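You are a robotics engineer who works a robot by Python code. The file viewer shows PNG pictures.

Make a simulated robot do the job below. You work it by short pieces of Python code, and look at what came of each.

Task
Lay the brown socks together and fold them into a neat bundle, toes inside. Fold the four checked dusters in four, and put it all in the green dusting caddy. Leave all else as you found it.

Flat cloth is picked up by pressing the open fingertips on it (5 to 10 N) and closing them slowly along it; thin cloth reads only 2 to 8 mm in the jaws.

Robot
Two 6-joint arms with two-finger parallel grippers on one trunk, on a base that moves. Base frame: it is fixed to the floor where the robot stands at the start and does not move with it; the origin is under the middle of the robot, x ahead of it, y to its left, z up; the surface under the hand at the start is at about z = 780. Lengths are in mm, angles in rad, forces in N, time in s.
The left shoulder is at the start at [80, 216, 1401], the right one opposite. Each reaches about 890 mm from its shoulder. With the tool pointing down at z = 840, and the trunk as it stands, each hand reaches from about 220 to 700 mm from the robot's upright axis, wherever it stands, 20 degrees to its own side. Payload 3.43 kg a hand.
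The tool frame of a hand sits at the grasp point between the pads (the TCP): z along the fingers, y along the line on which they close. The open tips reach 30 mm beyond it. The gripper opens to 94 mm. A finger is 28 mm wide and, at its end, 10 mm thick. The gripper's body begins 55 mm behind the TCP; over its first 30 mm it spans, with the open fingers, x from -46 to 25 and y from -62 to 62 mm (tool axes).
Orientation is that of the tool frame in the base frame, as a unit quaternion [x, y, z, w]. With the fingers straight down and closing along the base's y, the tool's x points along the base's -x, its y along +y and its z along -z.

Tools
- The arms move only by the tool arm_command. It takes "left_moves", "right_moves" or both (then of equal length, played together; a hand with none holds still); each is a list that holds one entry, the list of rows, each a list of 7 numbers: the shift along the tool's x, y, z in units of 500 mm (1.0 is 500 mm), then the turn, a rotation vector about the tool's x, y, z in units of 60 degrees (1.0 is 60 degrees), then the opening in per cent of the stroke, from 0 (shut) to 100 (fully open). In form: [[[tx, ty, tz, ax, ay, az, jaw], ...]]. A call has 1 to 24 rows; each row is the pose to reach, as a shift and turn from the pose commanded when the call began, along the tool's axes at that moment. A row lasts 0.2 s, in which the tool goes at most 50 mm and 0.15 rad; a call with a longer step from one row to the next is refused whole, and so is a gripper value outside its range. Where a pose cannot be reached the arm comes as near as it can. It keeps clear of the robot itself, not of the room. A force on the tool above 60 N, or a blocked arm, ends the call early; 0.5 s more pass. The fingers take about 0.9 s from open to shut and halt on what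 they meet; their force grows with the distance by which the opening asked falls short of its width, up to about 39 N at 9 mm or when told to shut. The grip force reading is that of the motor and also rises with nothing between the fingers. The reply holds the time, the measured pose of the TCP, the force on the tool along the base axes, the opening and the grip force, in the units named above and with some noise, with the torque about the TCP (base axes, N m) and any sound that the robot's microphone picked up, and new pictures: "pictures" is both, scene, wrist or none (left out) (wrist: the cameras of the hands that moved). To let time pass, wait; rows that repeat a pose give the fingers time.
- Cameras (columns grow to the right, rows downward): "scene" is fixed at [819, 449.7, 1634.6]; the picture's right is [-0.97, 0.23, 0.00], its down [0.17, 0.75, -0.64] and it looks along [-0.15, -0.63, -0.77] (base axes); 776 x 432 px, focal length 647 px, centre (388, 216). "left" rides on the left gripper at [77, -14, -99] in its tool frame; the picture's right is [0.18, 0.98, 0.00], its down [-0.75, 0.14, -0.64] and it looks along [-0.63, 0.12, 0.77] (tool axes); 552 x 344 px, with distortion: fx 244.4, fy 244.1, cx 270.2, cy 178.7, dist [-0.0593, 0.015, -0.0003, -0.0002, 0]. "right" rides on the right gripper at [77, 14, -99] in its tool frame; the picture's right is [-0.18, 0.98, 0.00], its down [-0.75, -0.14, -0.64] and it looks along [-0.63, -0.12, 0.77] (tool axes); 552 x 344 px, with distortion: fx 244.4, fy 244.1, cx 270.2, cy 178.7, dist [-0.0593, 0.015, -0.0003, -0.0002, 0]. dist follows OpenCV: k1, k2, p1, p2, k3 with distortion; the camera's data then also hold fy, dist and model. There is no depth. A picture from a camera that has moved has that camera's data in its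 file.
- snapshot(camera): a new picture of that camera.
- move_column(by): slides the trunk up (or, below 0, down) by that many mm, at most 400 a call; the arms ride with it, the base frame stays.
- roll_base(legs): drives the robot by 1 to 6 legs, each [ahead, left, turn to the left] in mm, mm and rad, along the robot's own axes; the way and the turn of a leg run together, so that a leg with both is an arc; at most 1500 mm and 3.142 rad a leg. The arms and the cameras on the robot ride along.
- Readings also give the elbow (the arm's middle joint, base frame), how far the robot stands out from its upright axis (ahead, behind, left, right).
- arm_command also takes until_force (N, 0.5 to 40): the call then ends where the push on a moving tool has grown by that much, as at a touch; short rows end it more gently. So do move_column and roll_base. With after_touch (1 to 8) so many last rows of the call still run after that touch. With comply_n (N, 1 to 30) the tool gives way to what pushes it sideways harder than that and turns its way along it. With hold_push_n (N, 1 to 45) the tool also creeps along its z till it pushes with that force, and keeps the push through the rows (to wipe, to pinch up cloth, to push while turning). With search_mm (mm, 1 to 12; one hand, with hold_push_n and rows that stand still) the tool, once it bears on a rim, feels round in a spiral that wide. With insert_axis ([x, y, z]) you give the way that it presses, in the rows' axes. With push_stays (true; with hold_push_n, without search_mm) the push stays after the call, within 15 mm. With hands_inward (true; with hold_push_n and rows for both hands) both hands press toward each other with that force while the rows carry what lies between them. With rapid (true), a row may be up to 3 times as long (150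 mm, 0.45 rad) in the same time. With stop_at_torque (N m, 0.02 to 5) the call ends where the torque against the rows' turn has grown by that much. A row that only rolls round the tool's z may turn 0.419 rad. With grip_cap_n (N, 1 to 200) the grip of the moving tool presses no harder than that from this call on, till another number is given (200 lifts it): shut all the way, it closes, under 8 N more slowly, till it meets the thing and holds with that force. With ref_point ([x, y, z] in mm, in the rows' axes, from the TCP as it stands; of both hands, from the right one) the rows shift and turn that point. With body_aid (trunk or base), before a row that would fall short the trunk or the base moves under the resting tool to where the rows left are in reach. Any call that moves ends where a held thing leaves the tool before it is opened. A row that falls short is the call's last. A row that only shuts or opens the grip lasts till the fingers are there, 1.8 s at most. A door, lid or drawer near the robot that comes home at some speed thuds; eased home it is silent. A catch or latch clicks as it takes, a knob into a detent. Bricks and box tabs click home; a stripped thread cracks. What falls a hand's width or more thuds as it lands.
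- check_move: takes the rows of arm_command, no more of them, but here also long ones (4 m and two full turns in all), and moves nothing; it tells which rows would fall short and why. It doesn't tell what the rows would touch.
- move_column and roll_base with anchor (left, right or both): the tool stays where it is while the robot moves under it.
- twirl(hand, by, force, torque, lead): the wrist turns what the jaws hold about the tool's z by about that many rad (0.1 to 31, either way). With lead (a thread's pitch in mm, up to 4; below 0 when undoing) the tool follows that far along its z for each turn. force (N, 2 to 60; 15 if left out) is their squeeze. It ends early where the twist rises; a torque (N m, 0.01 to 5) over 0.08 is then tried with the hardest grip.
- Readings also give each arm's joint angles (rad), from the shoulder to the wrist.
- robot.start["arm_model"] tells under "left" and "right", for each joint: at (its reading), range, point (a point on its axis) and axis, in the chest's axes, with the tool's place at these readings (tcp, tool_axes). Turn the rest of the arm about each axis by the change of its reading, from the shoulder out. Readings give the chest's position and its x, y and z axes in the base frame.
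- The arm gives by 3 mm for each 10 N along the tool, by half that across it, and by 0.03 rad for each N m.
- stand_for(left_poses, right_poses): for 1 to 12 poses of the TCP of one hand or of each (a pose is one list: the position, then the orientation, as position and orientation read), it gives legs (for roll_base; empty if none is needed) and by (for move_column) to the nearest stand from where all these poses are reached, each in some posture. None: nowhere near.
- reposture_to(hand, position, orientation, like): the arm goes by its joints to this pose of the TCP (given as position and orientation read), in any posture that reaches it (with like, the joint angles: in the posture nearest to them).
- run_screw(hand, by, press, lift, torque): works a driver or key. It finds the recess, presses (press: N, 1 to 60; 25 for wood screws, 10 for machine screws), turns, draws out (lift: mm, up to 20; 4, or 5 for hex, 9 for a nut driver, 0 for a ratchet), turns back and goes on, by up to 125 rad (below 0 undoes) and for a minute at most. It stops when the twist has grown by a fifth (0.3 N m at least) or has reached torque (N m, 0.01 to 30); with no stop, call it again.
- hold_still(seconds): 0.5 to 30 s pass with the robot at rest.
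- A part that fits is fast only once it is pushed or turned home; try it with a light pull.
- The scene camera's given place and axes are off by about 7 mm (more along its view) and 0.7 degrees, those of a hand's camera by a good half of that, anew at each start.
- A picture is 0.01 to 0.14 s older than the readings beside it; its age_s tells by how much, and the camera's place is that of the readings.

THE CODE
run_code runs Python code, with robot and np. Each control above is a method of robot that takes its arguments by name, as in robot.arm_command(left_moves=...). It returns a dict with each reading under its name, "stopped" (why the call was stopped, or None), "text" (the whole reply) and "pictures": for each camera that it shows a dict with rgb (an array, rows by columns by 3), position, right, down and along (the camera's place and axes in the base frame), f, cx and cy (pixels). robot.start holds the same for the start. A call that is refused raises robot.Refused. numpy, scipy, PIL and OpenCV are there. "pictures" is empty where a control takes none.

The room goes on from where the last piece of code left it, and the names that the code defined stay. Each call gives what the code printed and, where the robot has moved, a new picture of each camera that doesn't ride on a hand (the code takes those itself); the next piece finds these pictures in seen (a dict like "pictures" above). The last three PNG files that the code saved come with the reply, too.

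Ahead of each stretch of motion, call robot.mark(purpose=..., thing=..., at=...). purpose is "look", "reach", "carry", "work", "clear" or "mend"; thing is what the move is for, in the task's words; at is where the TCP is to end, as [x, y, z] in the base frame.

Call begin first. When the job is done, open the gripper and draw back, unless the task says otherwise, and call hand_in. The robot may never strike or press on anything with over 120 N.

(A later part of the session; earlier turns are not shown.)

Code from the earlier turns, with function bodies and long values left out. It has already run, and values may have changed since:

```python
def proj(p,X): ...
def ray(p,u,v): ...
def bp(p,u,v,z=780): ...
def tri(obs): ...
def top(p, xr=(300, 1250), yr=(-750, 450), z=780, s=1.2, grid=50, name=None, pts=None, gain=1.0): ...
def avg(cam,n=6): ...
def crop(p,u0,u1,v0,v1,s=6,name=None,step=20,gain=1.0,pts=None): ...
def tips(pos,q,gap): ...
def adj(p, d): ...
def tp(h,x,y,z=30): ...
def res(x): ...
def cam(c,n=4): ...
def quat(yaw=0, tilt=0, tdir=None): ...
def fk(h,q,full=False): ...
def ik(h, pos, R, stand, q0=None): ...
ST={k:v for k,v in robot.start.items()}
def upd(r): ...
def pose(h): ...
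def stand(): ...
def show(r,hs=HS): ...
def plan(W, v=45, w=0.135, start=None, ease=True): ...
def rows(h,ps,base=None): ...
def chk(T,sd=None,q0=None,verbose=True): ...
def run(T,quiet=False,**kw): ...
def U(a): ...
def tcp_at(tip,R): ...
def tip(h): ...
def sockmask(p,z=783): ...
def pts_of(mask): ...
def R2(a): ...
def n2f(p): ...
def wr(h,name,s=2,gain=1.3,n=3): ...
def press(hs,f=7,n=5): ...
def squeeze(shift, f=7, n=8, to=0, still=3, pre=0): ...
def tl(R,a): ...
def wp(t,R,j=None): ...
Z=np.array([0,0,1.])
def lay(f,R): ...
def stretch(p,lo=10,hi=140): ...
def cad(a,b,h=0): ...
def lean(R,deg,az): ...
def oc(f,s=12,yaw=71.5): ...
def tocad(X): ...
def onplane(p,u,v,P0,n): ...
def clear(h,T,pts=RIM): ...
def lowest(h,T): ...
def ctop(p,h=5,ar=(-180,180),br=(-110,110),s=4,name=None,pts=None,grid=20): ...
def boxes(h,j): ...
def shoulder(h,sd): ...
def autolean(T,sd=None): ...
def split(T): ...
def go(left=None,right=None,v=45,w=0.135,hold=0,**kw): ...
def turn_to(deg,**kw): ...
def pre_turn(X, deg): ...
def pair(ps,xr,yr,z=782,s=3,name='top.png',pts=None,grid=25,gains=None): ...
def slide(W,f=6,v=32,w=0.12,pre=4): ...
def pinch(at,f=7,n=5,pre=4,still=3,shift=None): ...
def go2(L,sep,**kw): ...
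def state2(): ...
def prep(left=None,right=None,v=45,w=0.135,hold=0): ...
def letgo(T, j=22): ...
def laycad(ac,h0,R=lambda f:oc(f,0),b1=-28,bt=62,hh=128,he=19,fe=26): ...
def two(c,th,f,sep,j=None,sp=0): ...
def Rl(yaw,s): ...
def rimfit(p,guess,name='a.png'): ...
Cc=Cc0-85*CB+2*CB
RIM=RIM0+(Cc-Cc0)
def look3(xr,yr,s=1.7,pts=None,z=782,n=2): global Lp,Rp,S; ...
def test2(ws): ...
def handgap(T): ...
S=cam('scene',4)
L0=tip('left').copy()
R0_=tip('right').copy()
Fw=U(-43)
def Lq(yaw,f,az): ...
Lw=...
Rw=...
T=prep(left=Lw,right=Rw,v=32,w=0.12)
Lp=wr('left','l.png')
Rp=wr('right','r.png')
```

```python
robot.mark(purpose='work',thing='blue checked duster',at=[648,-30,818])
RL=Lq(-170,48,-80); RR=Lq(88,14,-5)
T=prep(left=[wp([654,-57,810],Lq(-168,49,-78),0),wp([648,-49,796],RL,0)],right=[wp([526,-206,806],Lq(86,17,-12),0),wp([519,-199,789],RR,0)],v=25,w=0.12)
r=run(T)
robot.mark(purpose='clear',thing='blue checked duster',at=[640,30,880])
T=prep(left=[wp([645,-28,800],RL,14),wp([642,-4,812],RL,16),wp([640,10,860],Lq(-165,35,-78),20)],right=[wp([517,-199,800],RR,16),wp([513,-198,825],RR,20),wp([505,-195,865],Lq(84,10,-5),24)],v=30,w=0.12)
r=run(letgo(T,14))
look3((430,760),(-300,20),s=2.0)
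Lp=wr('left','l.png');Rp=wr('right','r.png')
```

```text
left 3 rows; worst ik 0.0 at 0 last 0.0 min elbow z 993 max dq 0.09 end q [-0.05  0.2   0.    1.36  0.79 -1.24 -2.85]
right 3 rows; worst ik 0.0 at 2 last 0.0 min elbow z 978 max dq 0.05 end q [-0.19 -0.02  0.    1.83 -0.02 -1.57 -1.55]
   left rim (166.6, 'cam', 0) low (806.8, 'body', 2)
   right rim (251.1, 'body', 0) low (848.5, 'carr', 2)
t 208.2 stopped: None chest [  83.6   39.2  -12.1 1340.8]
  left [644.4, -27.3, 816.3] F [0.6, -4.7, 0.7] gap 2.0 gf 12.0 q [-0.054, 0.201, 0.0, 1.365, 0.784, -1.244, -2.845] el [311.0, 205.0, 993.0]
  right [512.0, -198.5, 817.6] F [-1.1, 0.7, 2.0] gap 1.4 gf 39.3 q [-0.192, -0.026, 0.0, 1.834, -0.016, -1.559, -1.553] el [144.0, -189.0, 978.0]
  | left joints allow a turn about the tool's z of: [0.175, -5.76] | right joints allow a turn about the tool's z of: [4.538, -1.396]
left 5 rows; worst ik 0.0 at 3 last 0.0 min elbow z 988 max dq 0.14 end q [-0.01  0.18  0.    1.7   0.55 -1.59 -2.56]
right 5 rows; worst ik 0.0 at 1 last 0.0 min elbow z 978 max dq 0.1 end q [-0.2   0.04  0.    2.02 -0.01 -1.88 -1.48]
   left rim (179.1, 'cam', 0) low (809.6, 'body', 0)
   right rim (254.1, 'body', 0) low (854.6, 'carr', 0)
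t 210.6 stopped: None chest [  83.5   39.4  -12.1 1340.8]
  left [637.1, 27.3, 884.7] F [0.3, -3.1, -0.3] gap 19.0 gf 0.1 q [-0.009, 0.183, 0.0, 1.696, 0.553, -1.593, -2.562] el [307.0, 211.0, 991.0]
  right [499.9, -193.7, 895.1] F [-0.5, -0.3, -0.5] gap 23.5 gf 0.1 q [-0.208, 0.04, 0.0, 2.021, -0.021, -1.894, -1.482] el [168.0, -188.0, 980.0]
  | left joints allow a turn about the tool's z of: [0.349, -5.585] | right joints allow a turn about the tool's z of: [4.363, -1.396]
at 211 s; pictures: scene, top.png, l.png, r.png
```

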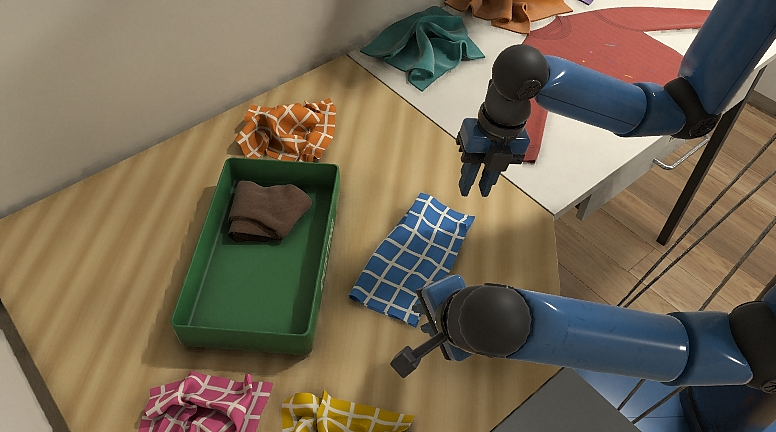

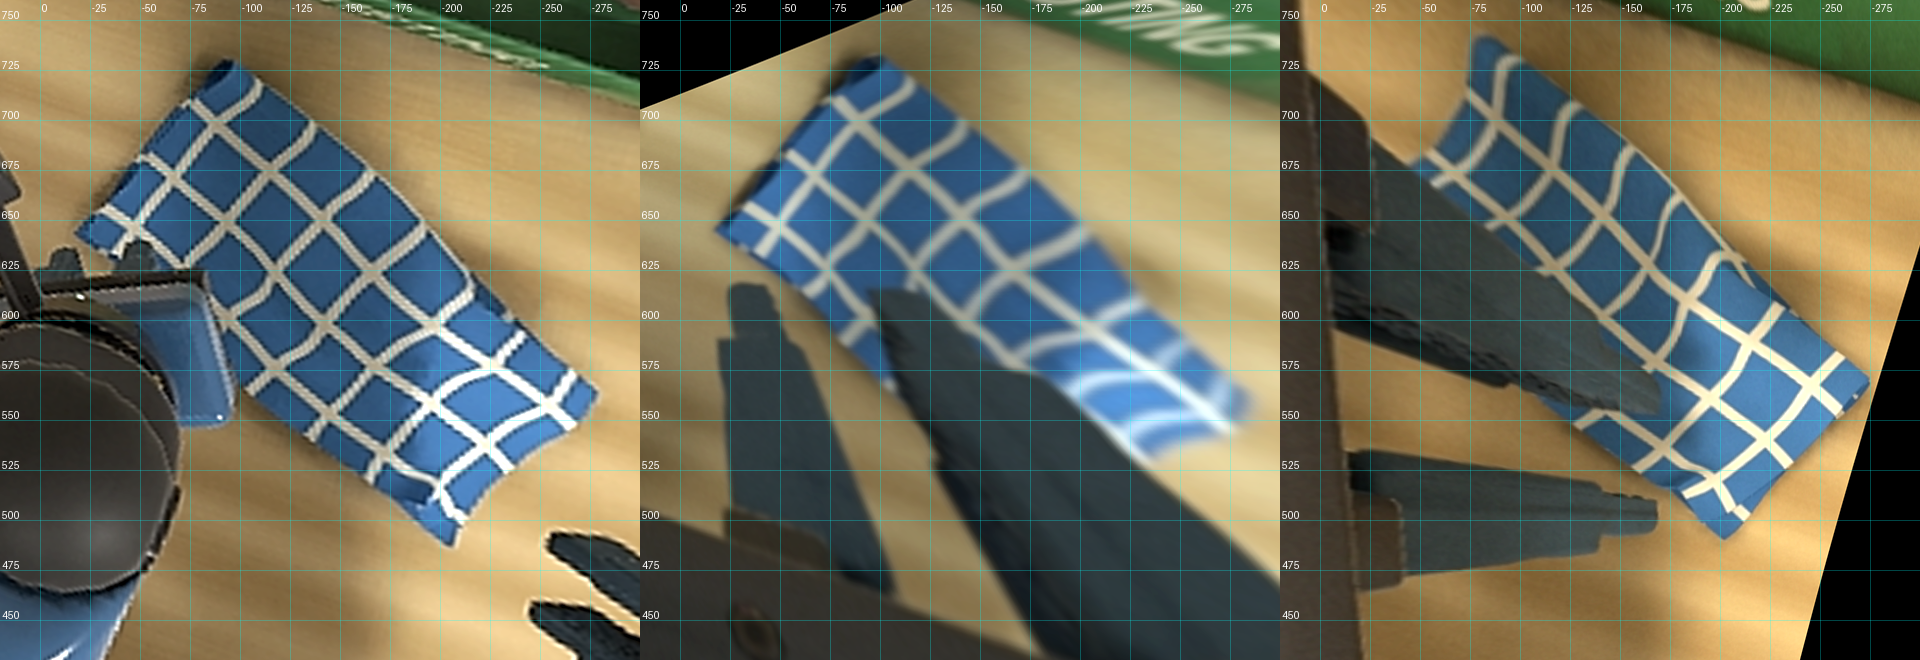

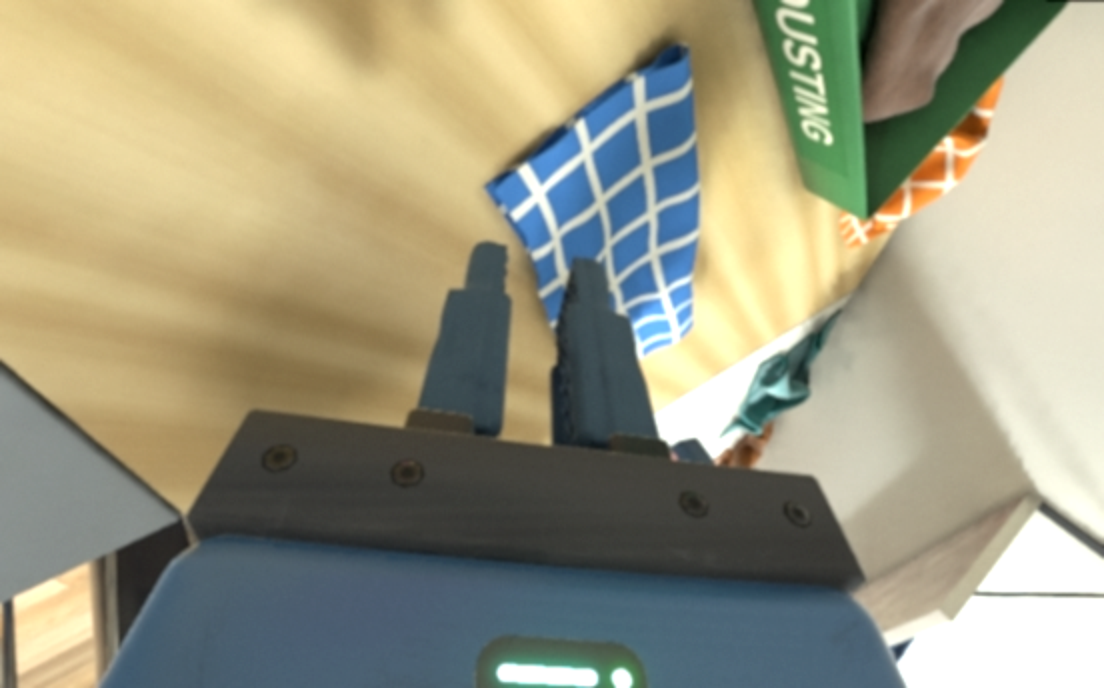

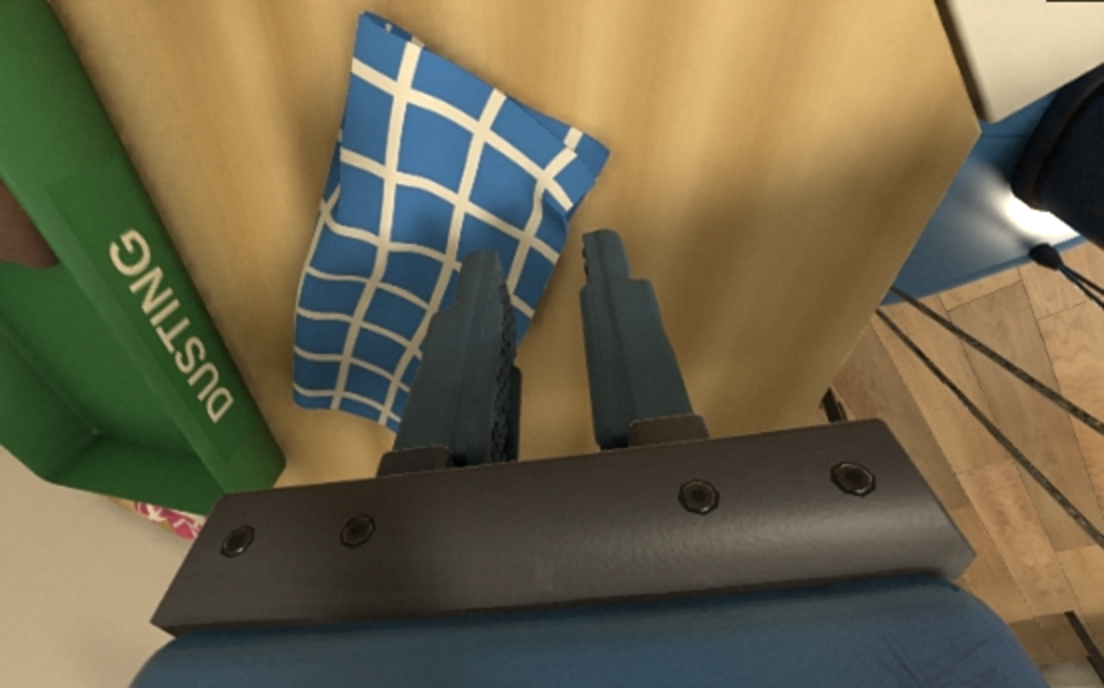

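```python
top(S,(520,700),(-240,-60),z=786,s=5,grid=10,name='top.png',gain=1.2)
c=np.array([607,-148,790.])
for th in (46,40):
  for sep,sp in ((86,6),(86,8),(80,8),(80,10),(76,10)):
    ws=[two(c+70*Z,th,0,sep+30,42,sp),two(c,th,0,sep,42,sp)]
    T=plan({'left':[w[0] for w in ws],'right':[w[1] for w in ws]},v=45,w=0.14)
    print(th,sep,sp,handgap(T),test2(ws)[:300].replace('\n',' '))
```

```text
46 86 6 (12.3, 'back', 17) every row is in reach
46 86 8 (18.6, 'back', 17) every row is in reach
46 80 8 (12.6, 'back', 17) every row is in reach
46 80 10 (18.9, 'back', 17) every row is in reach
46 76 10 (14.9, 'back', 17) every row is in reach
40 86 6 (12.3, 'back', 17) every row is in reach
40 86 8 (18.6, 'back', 17) every row is in reach
40 80 8 (12.6, 'back', 17) every row is in reach
40 80 10 (18.9, 'back', 16) every row is in reach
40 76 10 (14.9, 'back', 16) every row is in reach
at 211 s; pictures: scene, top.png
```

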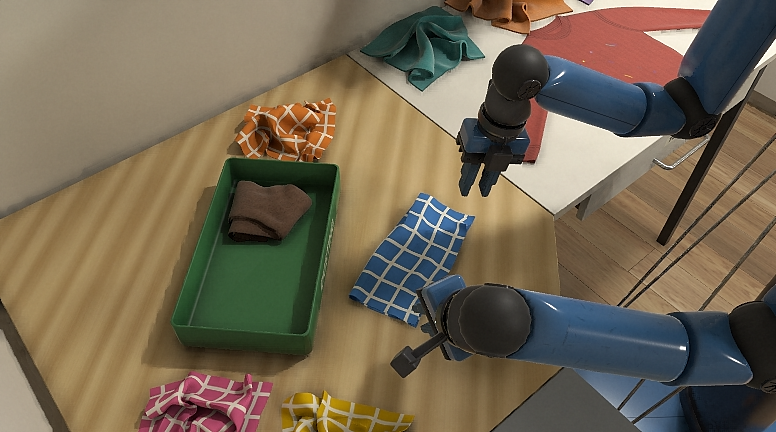

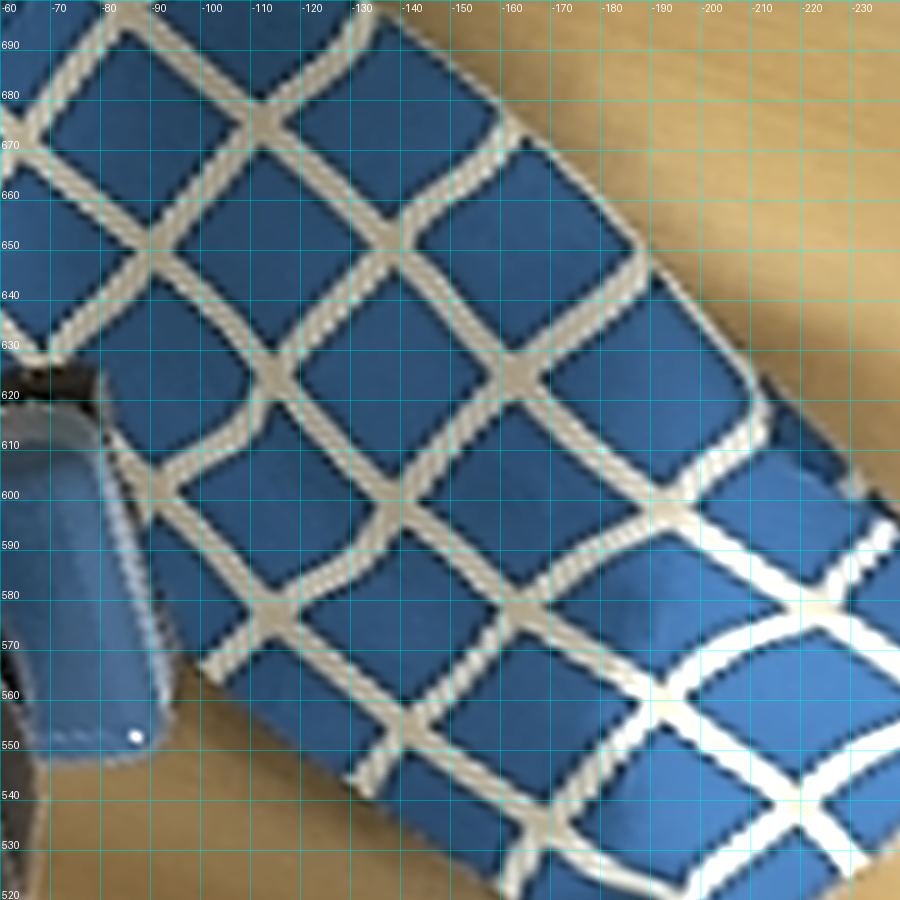

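```python
c2=np.array([607,-144,780.]); th2=45; SEP2=80; SP2=7.5
robot.mark(purpose='reach',thing='blue checked duster',at=[607,-144,845])
w1=two(c2+88*Z,th2,0,SEP2,42,SP2)
T=prep(left=[wp([600,-50,880],lean(quat(-100),12,-60),30),w1[0]],right=[wp([575,-200,880],quat(112),32),w1[1]],v=45,w=0.14)
print(handgap(T))
assert handgap(T)[0]>5
r=run(T)
r=upd(robot.move_column(by=-55)); show(r)
Lp=wr('left','l.png');Rp=wr('right','r.png')
print(tip('left'),tip('right'),stand())
```

```text
right extra tilt [0. 0. 0. 0. 0. 2. 2. 2. 2. 2. 2. 2. 0. 0. 0. 0. 0.]
left 17 rows; worst ik 0.0 at 12 last 0.0 min elbow z 990 max dq 0.17 end q [-0.54  0.39  0.    1.56  0.   -1.81 -0.03]
right 17 rows; worst ik 0.6 at 8 last 0.0 min elbow z 982 max dq 0.09 end q [-0.2   0.56  0.    1.27  0.1  -1.93 -2.34]
   left rim (222.8, 'fing', 0) low (897.6, 'body', 0)
   right rim (146.0, 'cam', 16) low (928.6, 'carr', 0)
(11.0, 'back', 16)
t 214.6 stopped: None chest [  83.5   39.4  -12.1 1340.8]
  left [575.2, -112.7, 896.9] F [-0.2, -1.3, -0.5] gap 42.8 gf 0.0 q [-0.543, 0.386, 0.0, 1.559, 0.005, -1.817, -0.037] el [331.0, 117.0, 1019.0]
  right [638.1, -175.2, 898.2] F [-0.8, -0.3, -0.9] gap 41.5 gf 0.2 q [-0.199, 0.559, 0.0, 1.281, 0.099, -1.927, -2.34] el [340.0, -191.0, 1053.0]
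  | left joints allow a turn about the tool's z of: [2.967, -1.396] | right joints allow a turn about the tool's z of: [2.618, -0.524]
t 215.9 stopped: None chest [  83.4   39.4  -12.1 1285.2]
  left [575.1, -112.7, 842.7] F [1.0, -0.3, -0.7] gap 42.8 gf 0.0 q [-0.543, 0.386, 0.0, 1.564, 0.005, -1.82, -0.037] el [331.0, 117.0, 963.0]
  right [638.1, -175.3, 844.1] F [-0.4, 1.1, -2.3] gap 41.5 gf 0.1 q [-0.199, 0.559, 0.0, 1.285, 0.099, -1.93, -2.34] el [340.1, -191.0, 998.0]
[ 577.78 -115.44  812.95] [ 635.45 -172.46  814.35] (83.4, 39.4, np.float64(-12.058340188118361), 1285.2)
at 216 s; pictures: scene, l.png, r.png
```

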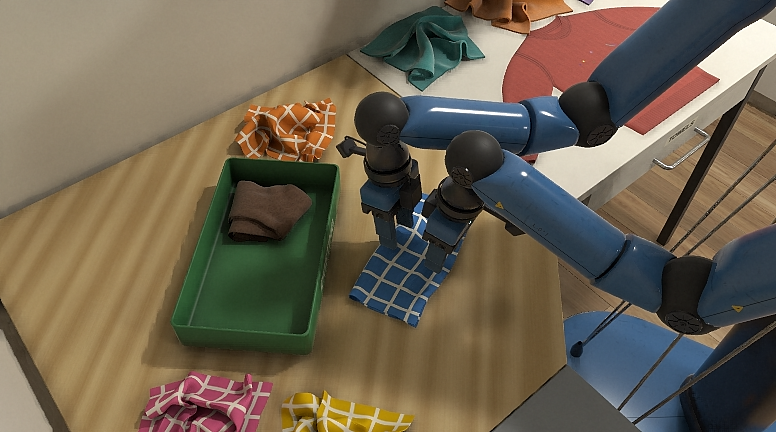

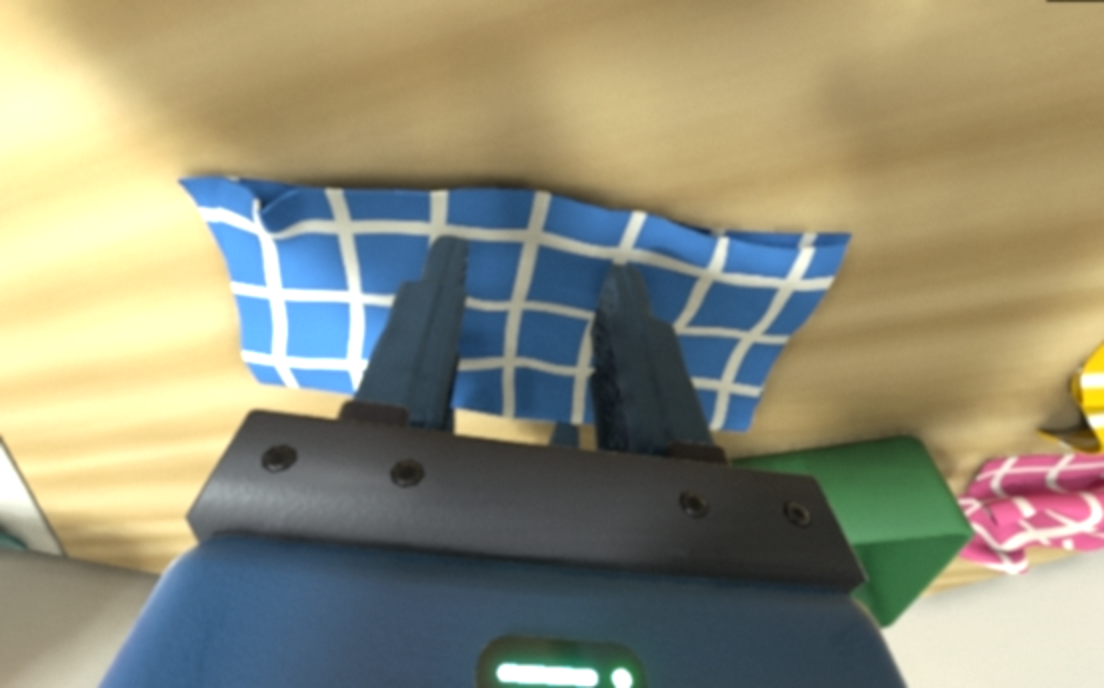

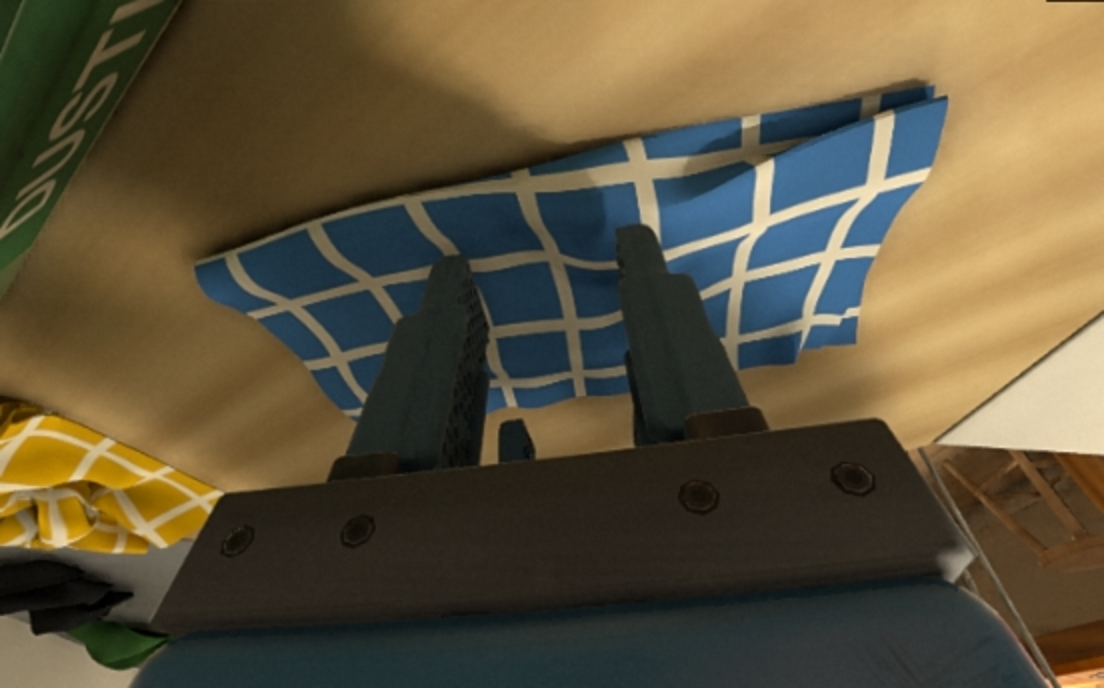

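```python
def toolxy(h,p,pts,z):
    P,R=pose(h); out=[]
    for u,v in pts:
        X=bp(p,u/2-.25,v/2-.25,z); out.append((X.round(1),R.inv().apply(X-P).round(1)))
    return out
for o in toolxy('left',Lp,[(543,194),(532,238),(516,304),(510,366)],788): print('L',o)
for o in toolxy('right',Rp,[(522,180),(550,257),(572,324),(579,371)],792): print('R',o)
print(Cc,cad(70,0,0))
def laypath(ac,h0,bt=62,b1=-30,sep=80,sp=7.5,ft=(40,46,44,38,30,27)):
    th=-18.5
    return [two(cad(ac,bt-25,max(h0+150,178)),th,ft[0],sep,0,sp),two(cad(ac,bt,h0+118),th,ft[1],sep,0,sp),two(cad(ac,bt-8,h0+100),th,ft[2],sep,0,sp),two(cad(ac,15,h0+66),th,ft[3],sep,0,sp),two(cad(ac,b1+12,h0+32),th,ft[4],sep,0,sp),two(cad(ac,b1,h0+18),th,ft[5],sep,0,sp)]
for ac in (70,80):
  for bt in (62,70):
    ws=[two(c2+135*Z,45,0,80,0,7.5),two([690,-135,965],10,20,80,0,7.5)]+laypath(ac,3,bt)
    T=plan({'left':[w[0] for w in ws],'right':[w[1] for w in ws]},v=45,w=0.14)
    print(ac,bt,handgap(T),clear('left',T['left']),clear('right',T['right']),test2(ws))
```

```text
L (array([ 563.8, -102.4,  788. ]), array([22.1, -0.7, 52.3]))
L (array([ 575.6, -115.2,  788. ]), array([ 4.9, -1.4, 54.5]))
L (array([ 597. , -138.4,  788. ]), array([-26.4,  -2.5,  58.6]))
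L (array([ 625.1, -163. ,  788. ]), array([-63.4,   0.2,  63.3]))
R (array([ 654.2, -185.2,  792. ]), array([25. , -4. , 49.3]))
R (array([ 631.1, -167.1,  792. ]), array([-3.9, -0.6, 53.1]))
R (array([ 605.9, -146.4,  792. ]), array([-36.2,   2.4,  57.2]))
R (array([ 586.6, -126. ,  792. ]), array([-63.9,   1.5,  60.9]))
[ 843.29 -190.66  782.  ] [ 865.5  -124.28  782.  ]
70 62 (9.7, 'back', 4) (-2.0, 'fing', 16) (-2.0, 'fing', 16) left hand would fall short: row 3, 4, 5, 6 (row 3: joint 5 at its end (1 is at the shoulder); short by 35.0 mm and 0.017 rad; another posture of the arm reaches the last pose; with body_aid the robot looks for a place from which the rows are in reach)
right hand would fall short: row 2, 3, 4, 5, 6, 7 (row 2: joint 5 at its end (
70 70 (9.5, 'back', 9) (-2.3, 'fing', 17) (-2.2, 'fing', 17) left hand would fall short: row 3, 4, 5, 6, 7 (row 3: joint 5 at its end (1 is at the shoulder); short by 33.0 mm and 0.017 rad; another posture of the arm reaches the last pose; with body_aid the robot looks for a place from which the rows are in reach)
right hand would fall short: row 2, 3, 4, 5, 6, 7 (row 2: joint 5 at its en
80 62 (8.9, 'back', 5) (-2.3, 'fing', 17) (-2.3, 'fing', 17) left hand would fall short: row 3, 4, 5, 6, 7 (row 3: joint 5 at its end (1 is at the shoulder); short by 32.0 mm and 0.0 rad; another posture of the arm reaches the last pose; with body_aid the robot looks for a place from which the rows are in reach)
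right hand would fall short: row 2, 3, 4, 5, 6, 7 (row 2: joint 5 at its end 
80 70 (9.1, 'back', 5) (-2.3, 'fing', 17) (-2.2, 'fing', 17) left hand would fall short: row 3, 4, 5, 6, 7 (row 3: joint 5 at its end (1 is at the shoulder); short by 33.0 mm and 0.017 rad; another posture of the arm reaches the last pose; with body_aid the robot looks for a place from which the rows are in reach)
right hand would fall short: row 2, 3, 4, 5, 6, 7 (row 2: joint 5 at its en
at 216 s; pictures: scene
```

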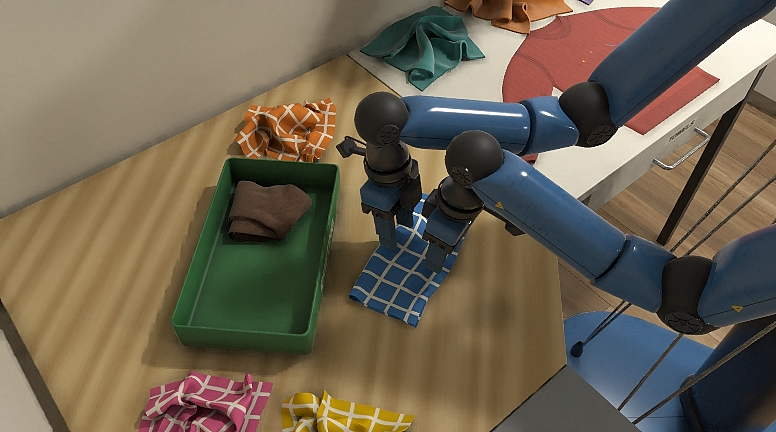

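```python
print(RIM.shape, np.array([tocad(p) for p in RIM]).min(0), np.array([tocad(p) for p in RIM]).max(0))
for i in range(len(T['left'])):
    p,R,j=T['left'][i]; print(i,np.round(tocad(p+R.apply([0,0,30])),0),j,clear('left',[T['left'][i]]))
print([ (j['range']) for j in robot.start['arm_model']['left']['joints']] if 'joints' in robot.start['arm_model']['left'] else robot.start['arm_model']['left'])
```

```text
(630, 3) [-163.  -95.   20.] [163.  95.  62.]
0 [ -13. -276.   57.] 33.497179498187705 (236.5, 'fing', 0)
1 [ -13. -275.  100.] 18.230850522687795 (242.9, 'fing', 0)
2 [ -13. -274.  135.] 0.0 (254.0, 'fing', 0)
3 [  -8. -267.  150.] 0.0 (252.2, 'fing', 0)
4 [   1. -253.  163.] 0.0 (244.3, 'fing', 0)
5 [  13. -233.  173.] 0.0 (232.0, 'fing', 0)
6 [  26. -210.  180.] 0.0 (216.7, 'fing', 0)
7 [  38. -185.  183.] 0.0 (199.8, 'fing', 0)
8 [  53. -147.  184.] 0.0 (174.6, 'fing', 0)
9 [  69. -105.  184.] 0.0 (151.4, 'fing', 0)
10 [ 84. -64. 183.] 0.0 (130.2, 'fing', 0)
11 [ 98. -22. 182.] 0.0 (112.5, 'fing', 0)
12 [112.  19. 180.] 0.0 (108.8, 'fing', 0)
13 [121.  53. 171.] 0.0 (100.7, 'fing', 0)
14 [120.  69. 131.] 0.0 (63.8, 'fing', 0)
15 [120.  52.  93.] 0.0 (34.7, 'fing', 0)
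16 [120.  14.  68.] 0.0 (8.2, 'fing', 0)
17 [120. -18.  35.] 0.0 (-2.3, 'fing', 0)
18 [120. -30.  21.] 0.0 (7.3, 'fing', 0)
{'at': [-0.29042, 0.10263, 0.0, 1.82806, 0.00035, -1.93086, 0.29147], 'range': [[-1.8675, 1.8675], [-1.15192, 2.16421], [0.0, 0.0], [0.03491, 2.56563], [-2.86234, 2.86234], [-2.00713, 2.00713], [-3.00197, 3.00197]], 'point': [[79.7, 215.7, 102.1], [79.8, 215.7, 0.2], [90.5, 212.5, -107.9], [150.7, 194.5, -356.5], [254.3, 163.5, -355.3], [447.9, 105.7, -279.2], [447.9, 105.6, -349.2]], 'axis': [[-0.0002, 0.0, 1.0], [-0.2863, -0.9581, 0.0], [0.0, 0.0, 0.0], [-0.2863, -0.9581, 0.0], [-0.8967, 0.268, -0.3524], [-0.2864, -0.9581, 0.0003], [0.0, 0.0003, 1.0]], 'slides': [False, False, False, False, False, False, False], 'tcp': [447.9, 105.6, -484.2], 'tool_axes': [[-1.0, -0.0009, 0.0], [-0.0009, 1.0, -0.0003], [0.0, -0.0003, -1.0]]}
at 216 s; pictures: none, as the robot has not moved
```

```python
def clear(h,T,pts=None):
    pts=RIM if pts is None else pts
    best=(1e9,)
    for i,(p,R,j) in enumerate(T):
        X=R.inv().apply(pts-p)
        for k,(lo,hi) in boxes(h,j).items():
            d=np.maximum(np.array(lo)-X,X-np.array(hi)); dd=np.where((d>0).any(1),np.linalg.norm(np.maximum(d,0),axis=1),d.max(1)).min()
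            if dd<best[0]: best=(round(float(dd),1),k,i)
    return best
def twog(c,th,f,sep,j=0,sp=0,g=0,gaz=-25):
    c=np.array(c,float)
    return wp(c+sep/2*U(th+90),lean(lean(lean(quat(th-90),sp,th-90),f,th),g,gaz),j),wp(c-sep/2*U(th+90),lean(lean(lean(quat(th+90),sp,th+90),f,th),g,gaz),j)
def test2(ws,n_=600):
    T=plan({'left':[w[0] for w in ws],'right':[w[1] for w in ws]},v=45,w=0.14)
    n=len(T['left']); idx=np.unique(np.linspace(0,n-1,min(n,24)).round().astype(int))
    return handgap(T),clear('left',T['left']),clear('right',T['right']),robot.check_move(**{h+'_moves':[rows(h,[T[h][i] for i in idx])] for h in T})['text'][:n_]
for ac,bt in ((70,62),(70,72),(80,72)):
    ws=[twog(c2+70*Z,45,0,80,0,7.5,5),twog(c2+130*Z+[6,0,0],40,4,80,0,8,13),twog([690,-135,955],5,24,80,0,8,6)]+laypath(ac,3,bt)
    print(ac,bt,test2(ws))
```

```text
70 62 ((11.0, 'back', 13), (13.3, 'carr', 18), (13.3, 'carr', 18), 'right hand would fall short: row 4 (row 4: joint 5 at its end (1 is at the shoulder); short by 25.0 mm and 0.07 rad; the last pose is in reach with the trunk moved by -200.0 mm; with body_aid the robot looks for a place from which the rows are in reach)')
70 72 ((11.0, 'back', 10), (13.3, 'carr', 18), (13.3, 'carr', 18), 'right hand would fall short: row 4 (row 4: joint 5 at its end (1 is at the shoulder); short by 25.0 mm and 0.07 rad; the last pose is in reach with the trunk moved by -200.0 mm; with body_aid the robot looks for a place from which the rows are in reach)')
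80 72 ((11.0, 'back', 14), (13.3, 'carr', 19), (13.3, 'carr', 19), 'right hand would fall short: row 4 (row 4: joint 5 at its end (1 is at the shoulder); short by 26.0 mm and 0.07 rad; the last pose is in reach with the trunk moved by -200.0 mm; with body_aid the robot looks for a place from which the rows are in reach)')
at 216 s; pictures: scene
```

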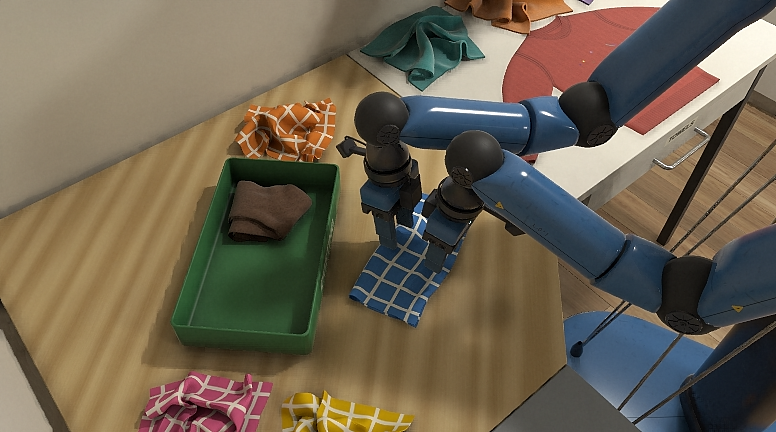

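```python
def liftpath(c,th,sep=80,sp=7.5):
    return [twog(c+65*Z,th,0,sep,0,sp,7),twog(c+125*Z+[4,0,0],th-4,4,sep,0,sp+.5,18)]
ws=liftpath(c2,45)+[twog([690,-135,955],5,26,80,0,8,6)]+laypath(75,3,70)
t=test2(ws); print(t)
assert 'every row' in t[3]
robot.mark(purpose='reach',thing='blue checked duster',at=[607,-144,815])
cL=np.array([578.0,-116.5,0]); cR=np.array([634.5,-171.5,0])
w=two(c2+10*Z,45,0,80,42,7.5)
T=prep(left=[wp([cL[0],cL[1],791],w[0][1],42)],right=[wp([cR[0],cR[1],792],w[1][1],42)],v=20)
r=run(T)
Lp=wr('left','l.png');Rp=wr('right','r.png')
```

```text
((11.0, 'back', 14), (13.3, 'carr', 19), (13.3, 'carr', 19), 'every row is in reach')
left 3 rows; worst ik 0.0 at 2 last 0.0 min elbow z 961 max dq 0.03 end q [-0.54  0.37  0.    1.51  0.   -1.75 -0.03]
right 3 rows; worst ik 0.0 at 1 last 0.0 min elbow z 996 max dq 0.03 end q [-0.2   0.55  0.    1.23  0.1  -1.87 -2.34]
   left rim (143.0, 'back', 2) low (855.5, 'carr', 2)
   right rim (45.3, 'cam', 2) low (856.5, 'carr', 2)
t 217.7 stopped: None chest [  83.6   39.3  -12.1 1285.2]
  left [575.5, -114.9, 820.9] F [1.7, 0.4, 0.8] gap 42.2 gf 0.0 q [-0.546, 0.374, 0.0, 1.513, -0.002, -1.752, -0.028] el [328.0, 119.0, 961.0]
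  right [637.1, -174.8, 821.0] F [-1.3, 0.4, -1.0] gap 41.5 gf 0.1 q [-0.199, 0.548, 0.0, 1.23, 0.098, -1.868, -2.337] el [337.0, -191.0, 995.0]
  | left joints allow a turn about the tool's z of: [2.967, -2.618] | right joints allow a turn about the tool's z of: [2.618, -0.524]
at 218 s; pictures: scene, l.png, r.png
```

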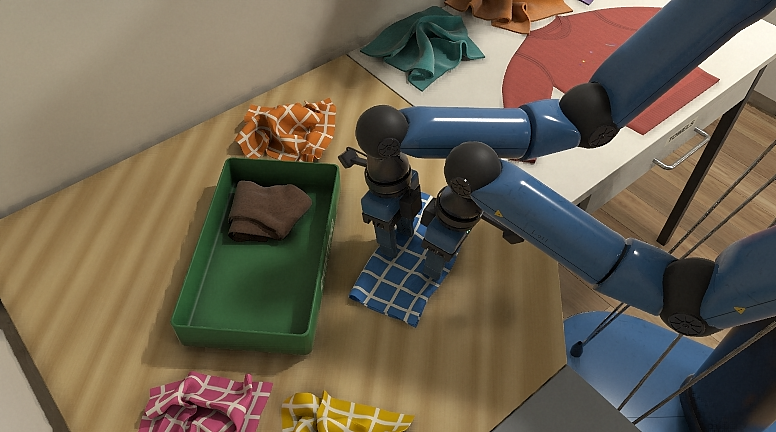

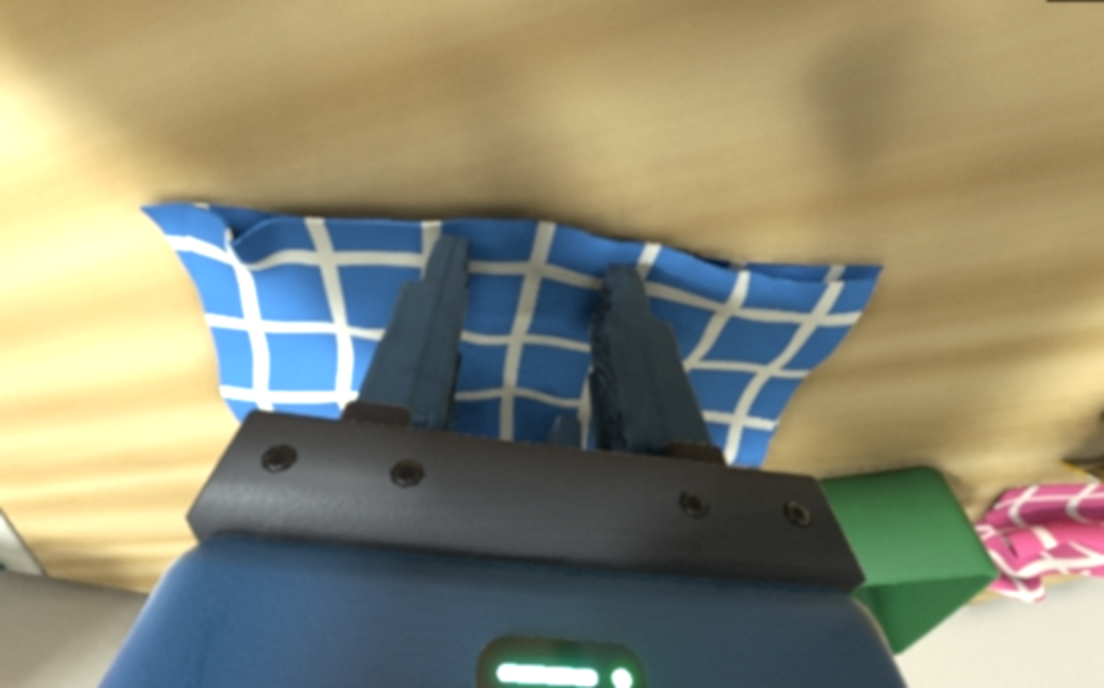

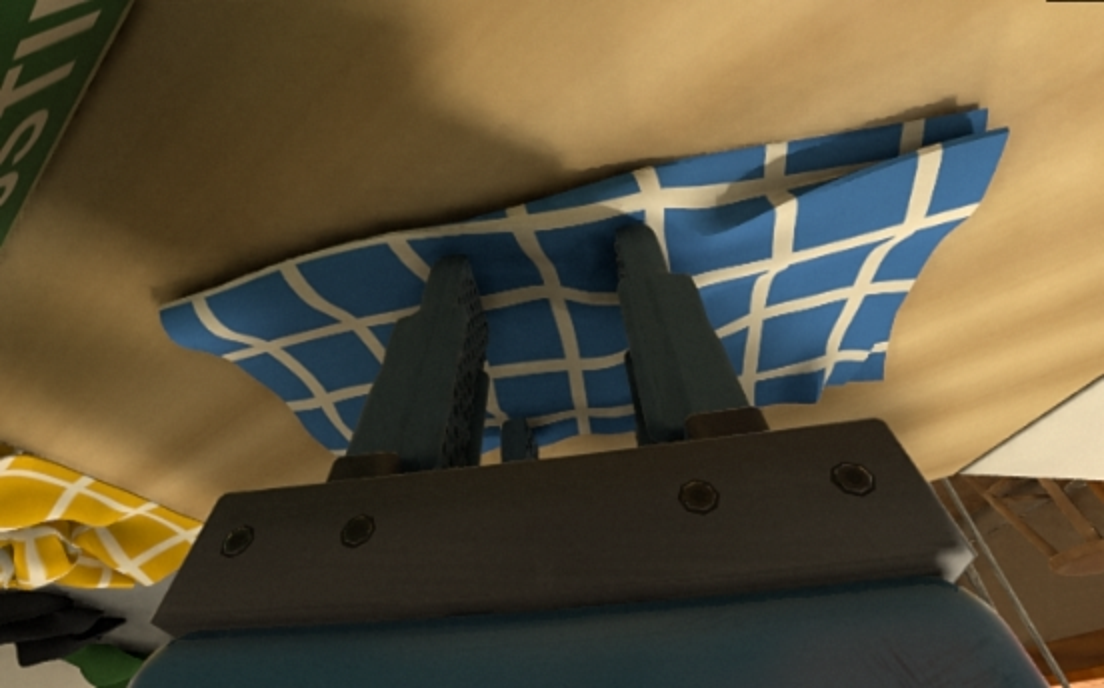

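```python
robot.mark(purpose='reach',thing='blue checked duster',at=[607,-144,815])
r=pinch({'left':[575.6,-114.8,817],'right':[637.5,-175,817]},f=7,n=6,pre=4,still=3)
Lp=wr('left','l.png');Rp=wr('right','r.png')
```

```text
t 226.7 stopped: None chest [  81.5   39.9  -12.1 1285.3]
  left [576.4, -116.2, 813.7] F [1.6, -1.0, 8.5] gap 2.4 gf 14.9 q [-0.545, 0.375, 0.0, 1.484, 0.003, -1.721, -0.028] el [328.0, 119.0, 962.0]
  right [636.1, -173.1, 813.5] F [-3.8, 0.1, 7.2] gap 1.7 gf 38.9 q [-0.204, 0.548, 0.0, 1.204, 0.091, -1.843, -2.337] el [337.0, -190.0, 995.0]
  | left joints allow a turn about the tool's z of: [2.967, -2.618] | right joints allow a turn about the tool's z of: [2.443, -0.524]
at 227 s; pictures: scene, l.png, r.png
```

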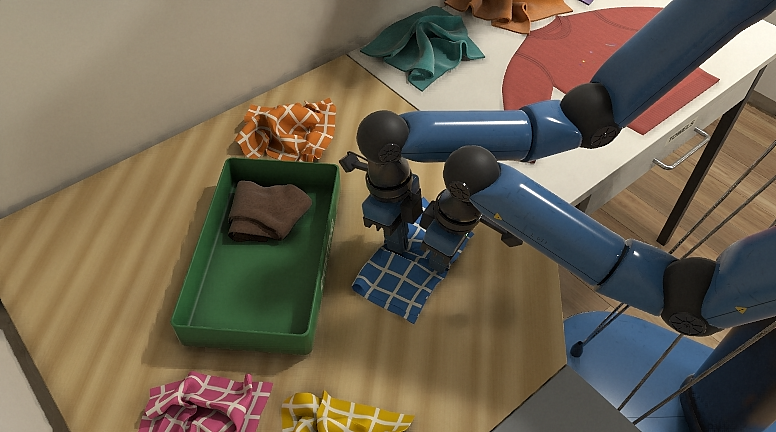

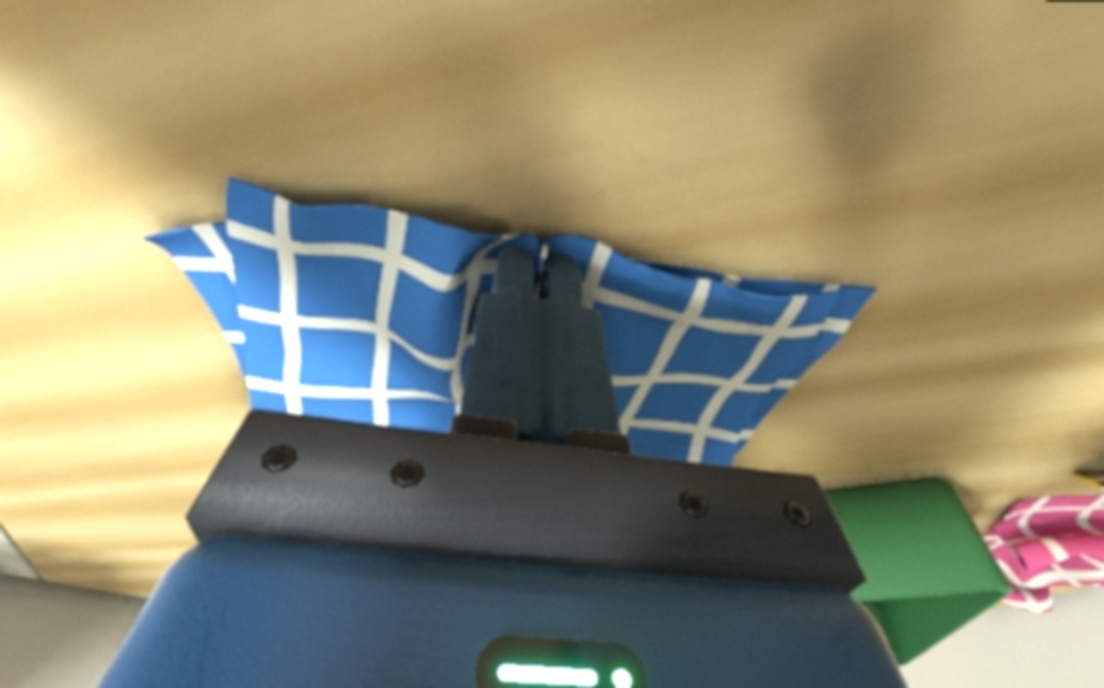

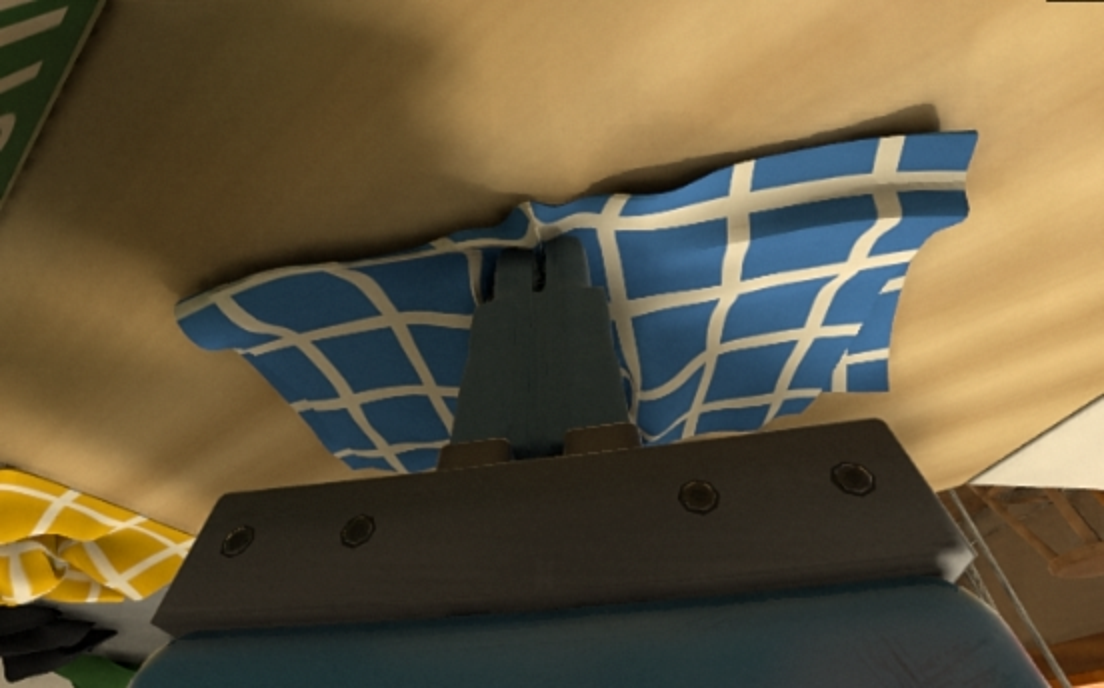

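```python
import linecache,re
print(pinch.__code__.co_filename, clear.__code__.co_filename)
ks=[k for k in linecache.cache if not k.startswith('/')]
print(len(ks),ks[:3],ks[-3:])
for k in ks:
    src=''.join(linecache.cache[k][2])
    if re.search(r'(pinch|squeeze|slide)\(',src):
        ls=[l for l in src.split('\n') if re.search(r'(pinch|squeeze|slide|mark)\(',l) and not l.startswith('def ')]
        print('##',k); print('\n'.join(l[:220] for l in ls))
```

```text
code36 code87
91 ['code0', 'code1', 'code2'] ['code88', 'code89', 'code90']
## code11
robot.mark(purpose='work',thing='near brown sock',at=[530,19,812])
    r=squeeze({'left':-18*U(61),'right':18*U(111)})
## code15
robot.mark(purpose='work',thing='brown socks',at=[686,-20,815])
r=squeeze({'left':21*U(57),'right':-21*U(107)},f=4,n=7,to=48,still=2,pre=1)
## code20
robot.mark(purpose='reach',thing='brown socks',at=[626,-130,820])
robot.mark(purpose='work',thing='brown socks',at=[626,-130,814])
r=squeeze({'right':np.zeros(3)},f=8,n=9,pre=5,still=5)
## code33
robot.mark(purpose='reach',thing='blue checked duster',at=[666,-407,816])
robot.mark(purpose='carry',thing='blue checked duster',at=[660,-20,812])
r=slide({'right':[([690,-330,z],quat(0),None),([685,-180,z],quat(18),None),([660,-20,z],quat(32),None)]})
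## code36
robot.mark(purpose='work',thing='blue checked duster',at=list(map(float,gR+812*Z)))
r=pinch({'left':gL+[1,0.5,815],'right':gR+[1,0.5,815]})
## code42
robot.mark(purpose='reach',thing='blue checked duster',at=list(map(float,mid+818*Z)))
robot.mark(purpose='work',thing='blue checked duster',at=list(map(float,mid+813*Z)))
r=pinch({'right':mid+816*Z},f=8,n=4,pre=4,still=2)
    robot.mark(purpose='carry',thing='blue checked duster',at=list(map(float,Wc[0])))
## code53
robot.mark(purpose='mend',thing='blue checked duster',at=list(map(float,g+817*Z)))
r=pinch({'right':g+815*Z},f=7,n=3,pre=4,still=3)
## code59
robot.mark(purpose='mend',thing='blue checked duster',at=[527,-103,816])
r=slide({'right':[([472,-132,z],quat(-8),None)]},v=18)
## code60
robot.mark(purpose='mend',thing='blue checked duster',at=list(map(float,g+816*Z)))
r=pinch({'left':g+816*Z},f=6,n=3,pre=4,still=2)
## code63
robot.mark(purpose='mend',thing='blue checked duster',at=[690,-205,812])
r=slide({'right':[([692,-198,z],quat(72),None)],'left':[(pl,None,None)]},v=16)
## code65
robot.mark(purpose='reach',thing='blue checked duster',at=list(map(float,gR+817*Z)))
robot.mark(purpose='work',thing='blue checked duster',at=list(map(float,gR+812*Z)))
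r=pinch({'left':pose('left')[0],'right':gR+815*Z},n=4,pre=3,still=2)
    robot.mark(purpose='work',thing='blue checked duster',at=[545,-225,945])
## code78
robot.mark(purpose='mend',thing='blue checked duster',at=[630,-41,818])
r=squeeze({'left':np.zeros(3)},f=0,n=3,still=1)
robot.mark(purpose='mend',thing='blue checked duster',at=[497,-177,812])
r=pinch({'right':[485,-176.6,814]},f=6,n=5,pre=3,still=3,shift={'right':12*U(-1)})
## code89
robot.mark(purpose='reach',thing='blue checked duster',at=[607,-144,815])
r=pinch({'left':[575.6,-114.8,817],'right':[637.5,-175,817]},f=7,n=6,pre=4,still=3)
at 227 s; pictures: none, as the robot has not moved
```

```python
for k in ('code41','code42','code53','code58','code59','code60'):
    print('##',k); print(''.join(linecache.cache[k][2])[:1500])
Lp=cam('left',4);Rp=cam('right',4)
crop(Lp,170,380,80,220,s=6,name='l.png',step=0,gain=1.2);crop(Rp,170,380,70,220,s=6,name='r.png',step=0,gain=1.8)
```

```text
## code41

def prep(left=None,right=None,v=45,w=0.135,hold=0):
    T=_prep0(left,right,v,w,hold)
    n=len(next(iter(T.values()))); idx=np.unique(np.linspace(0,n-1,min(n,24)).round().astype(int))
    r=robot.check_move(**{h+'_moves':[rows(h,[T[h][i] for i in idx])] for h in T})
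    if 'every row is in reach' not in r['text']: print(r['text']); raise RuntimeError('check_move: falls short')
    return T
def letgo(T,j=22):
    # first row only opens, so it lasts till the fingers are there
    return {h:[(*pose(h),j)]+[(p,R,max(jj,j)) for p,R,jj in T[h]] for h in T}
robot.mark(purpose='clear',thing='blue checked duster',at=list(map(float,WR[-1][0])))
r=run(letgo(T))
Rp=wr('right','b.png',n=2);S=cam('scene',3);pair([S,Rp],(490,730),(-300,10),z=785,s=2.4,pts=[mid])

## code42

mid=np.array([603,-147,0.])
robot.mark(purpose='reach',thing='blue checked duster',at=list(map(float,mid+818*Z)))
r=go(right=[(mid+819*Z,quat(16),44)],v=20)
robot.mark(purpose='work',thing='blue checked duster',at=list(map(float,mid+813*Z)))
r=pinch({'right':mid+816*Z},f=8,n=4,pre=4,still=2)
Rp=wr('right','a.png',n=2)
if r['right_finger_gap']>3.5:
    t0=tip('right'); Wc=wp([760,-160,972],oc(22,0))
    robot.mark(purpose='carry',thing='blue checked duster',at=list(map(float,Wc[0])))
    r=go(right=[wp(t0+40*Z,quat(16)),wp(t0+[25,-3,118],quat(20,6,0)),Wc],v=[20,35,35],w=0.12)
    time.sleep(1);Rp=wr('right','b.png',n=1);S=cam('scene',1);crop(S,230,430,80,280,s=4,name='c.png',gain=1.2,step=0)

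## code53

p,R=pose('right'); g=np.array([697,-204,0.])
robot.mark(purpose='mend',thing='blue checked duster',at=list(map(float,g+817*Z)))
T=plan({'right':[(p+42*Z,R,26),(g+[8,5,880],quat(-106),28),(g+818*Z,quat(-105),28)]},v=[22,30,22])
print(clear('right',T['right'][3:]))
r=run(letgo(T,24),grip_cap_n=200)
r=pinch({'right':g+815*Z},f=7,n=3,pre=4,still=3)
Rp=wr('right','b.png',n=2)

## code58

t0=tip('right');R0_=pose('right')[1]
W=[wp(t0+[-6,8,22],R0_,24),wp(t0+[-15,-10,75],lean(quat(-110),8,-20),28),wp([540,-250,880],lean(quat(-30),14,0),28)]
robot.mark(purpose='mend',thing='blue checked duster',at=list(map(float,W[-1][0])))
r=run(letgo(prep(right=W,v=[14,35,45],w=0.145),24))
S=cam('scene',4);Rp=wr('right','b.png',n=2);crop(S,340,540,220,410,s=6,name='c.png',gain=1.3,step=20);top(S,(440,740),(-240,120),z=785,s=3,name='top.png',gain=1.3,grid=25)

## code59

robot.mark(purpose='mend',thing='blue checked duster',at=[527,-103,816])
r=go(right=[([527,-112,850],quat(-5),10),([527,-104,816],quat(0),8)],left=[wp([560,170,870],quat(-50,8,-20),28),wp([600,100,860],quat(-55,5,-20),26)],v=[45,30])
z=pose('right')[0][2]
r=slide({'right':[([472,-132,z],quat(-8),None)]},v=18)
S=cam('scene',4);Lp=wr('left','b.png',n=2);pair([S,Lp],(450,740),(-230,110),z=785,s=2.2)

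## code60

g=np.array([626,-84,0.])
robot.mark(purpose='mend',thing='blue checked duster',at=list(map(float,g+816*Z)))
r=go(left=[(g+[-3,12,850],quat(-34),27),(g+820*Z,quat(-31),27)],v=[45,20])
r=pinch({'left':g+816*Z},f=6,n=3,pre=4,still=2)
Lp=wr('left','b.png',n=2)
at 227 s; pictures: l.png, r.png
```

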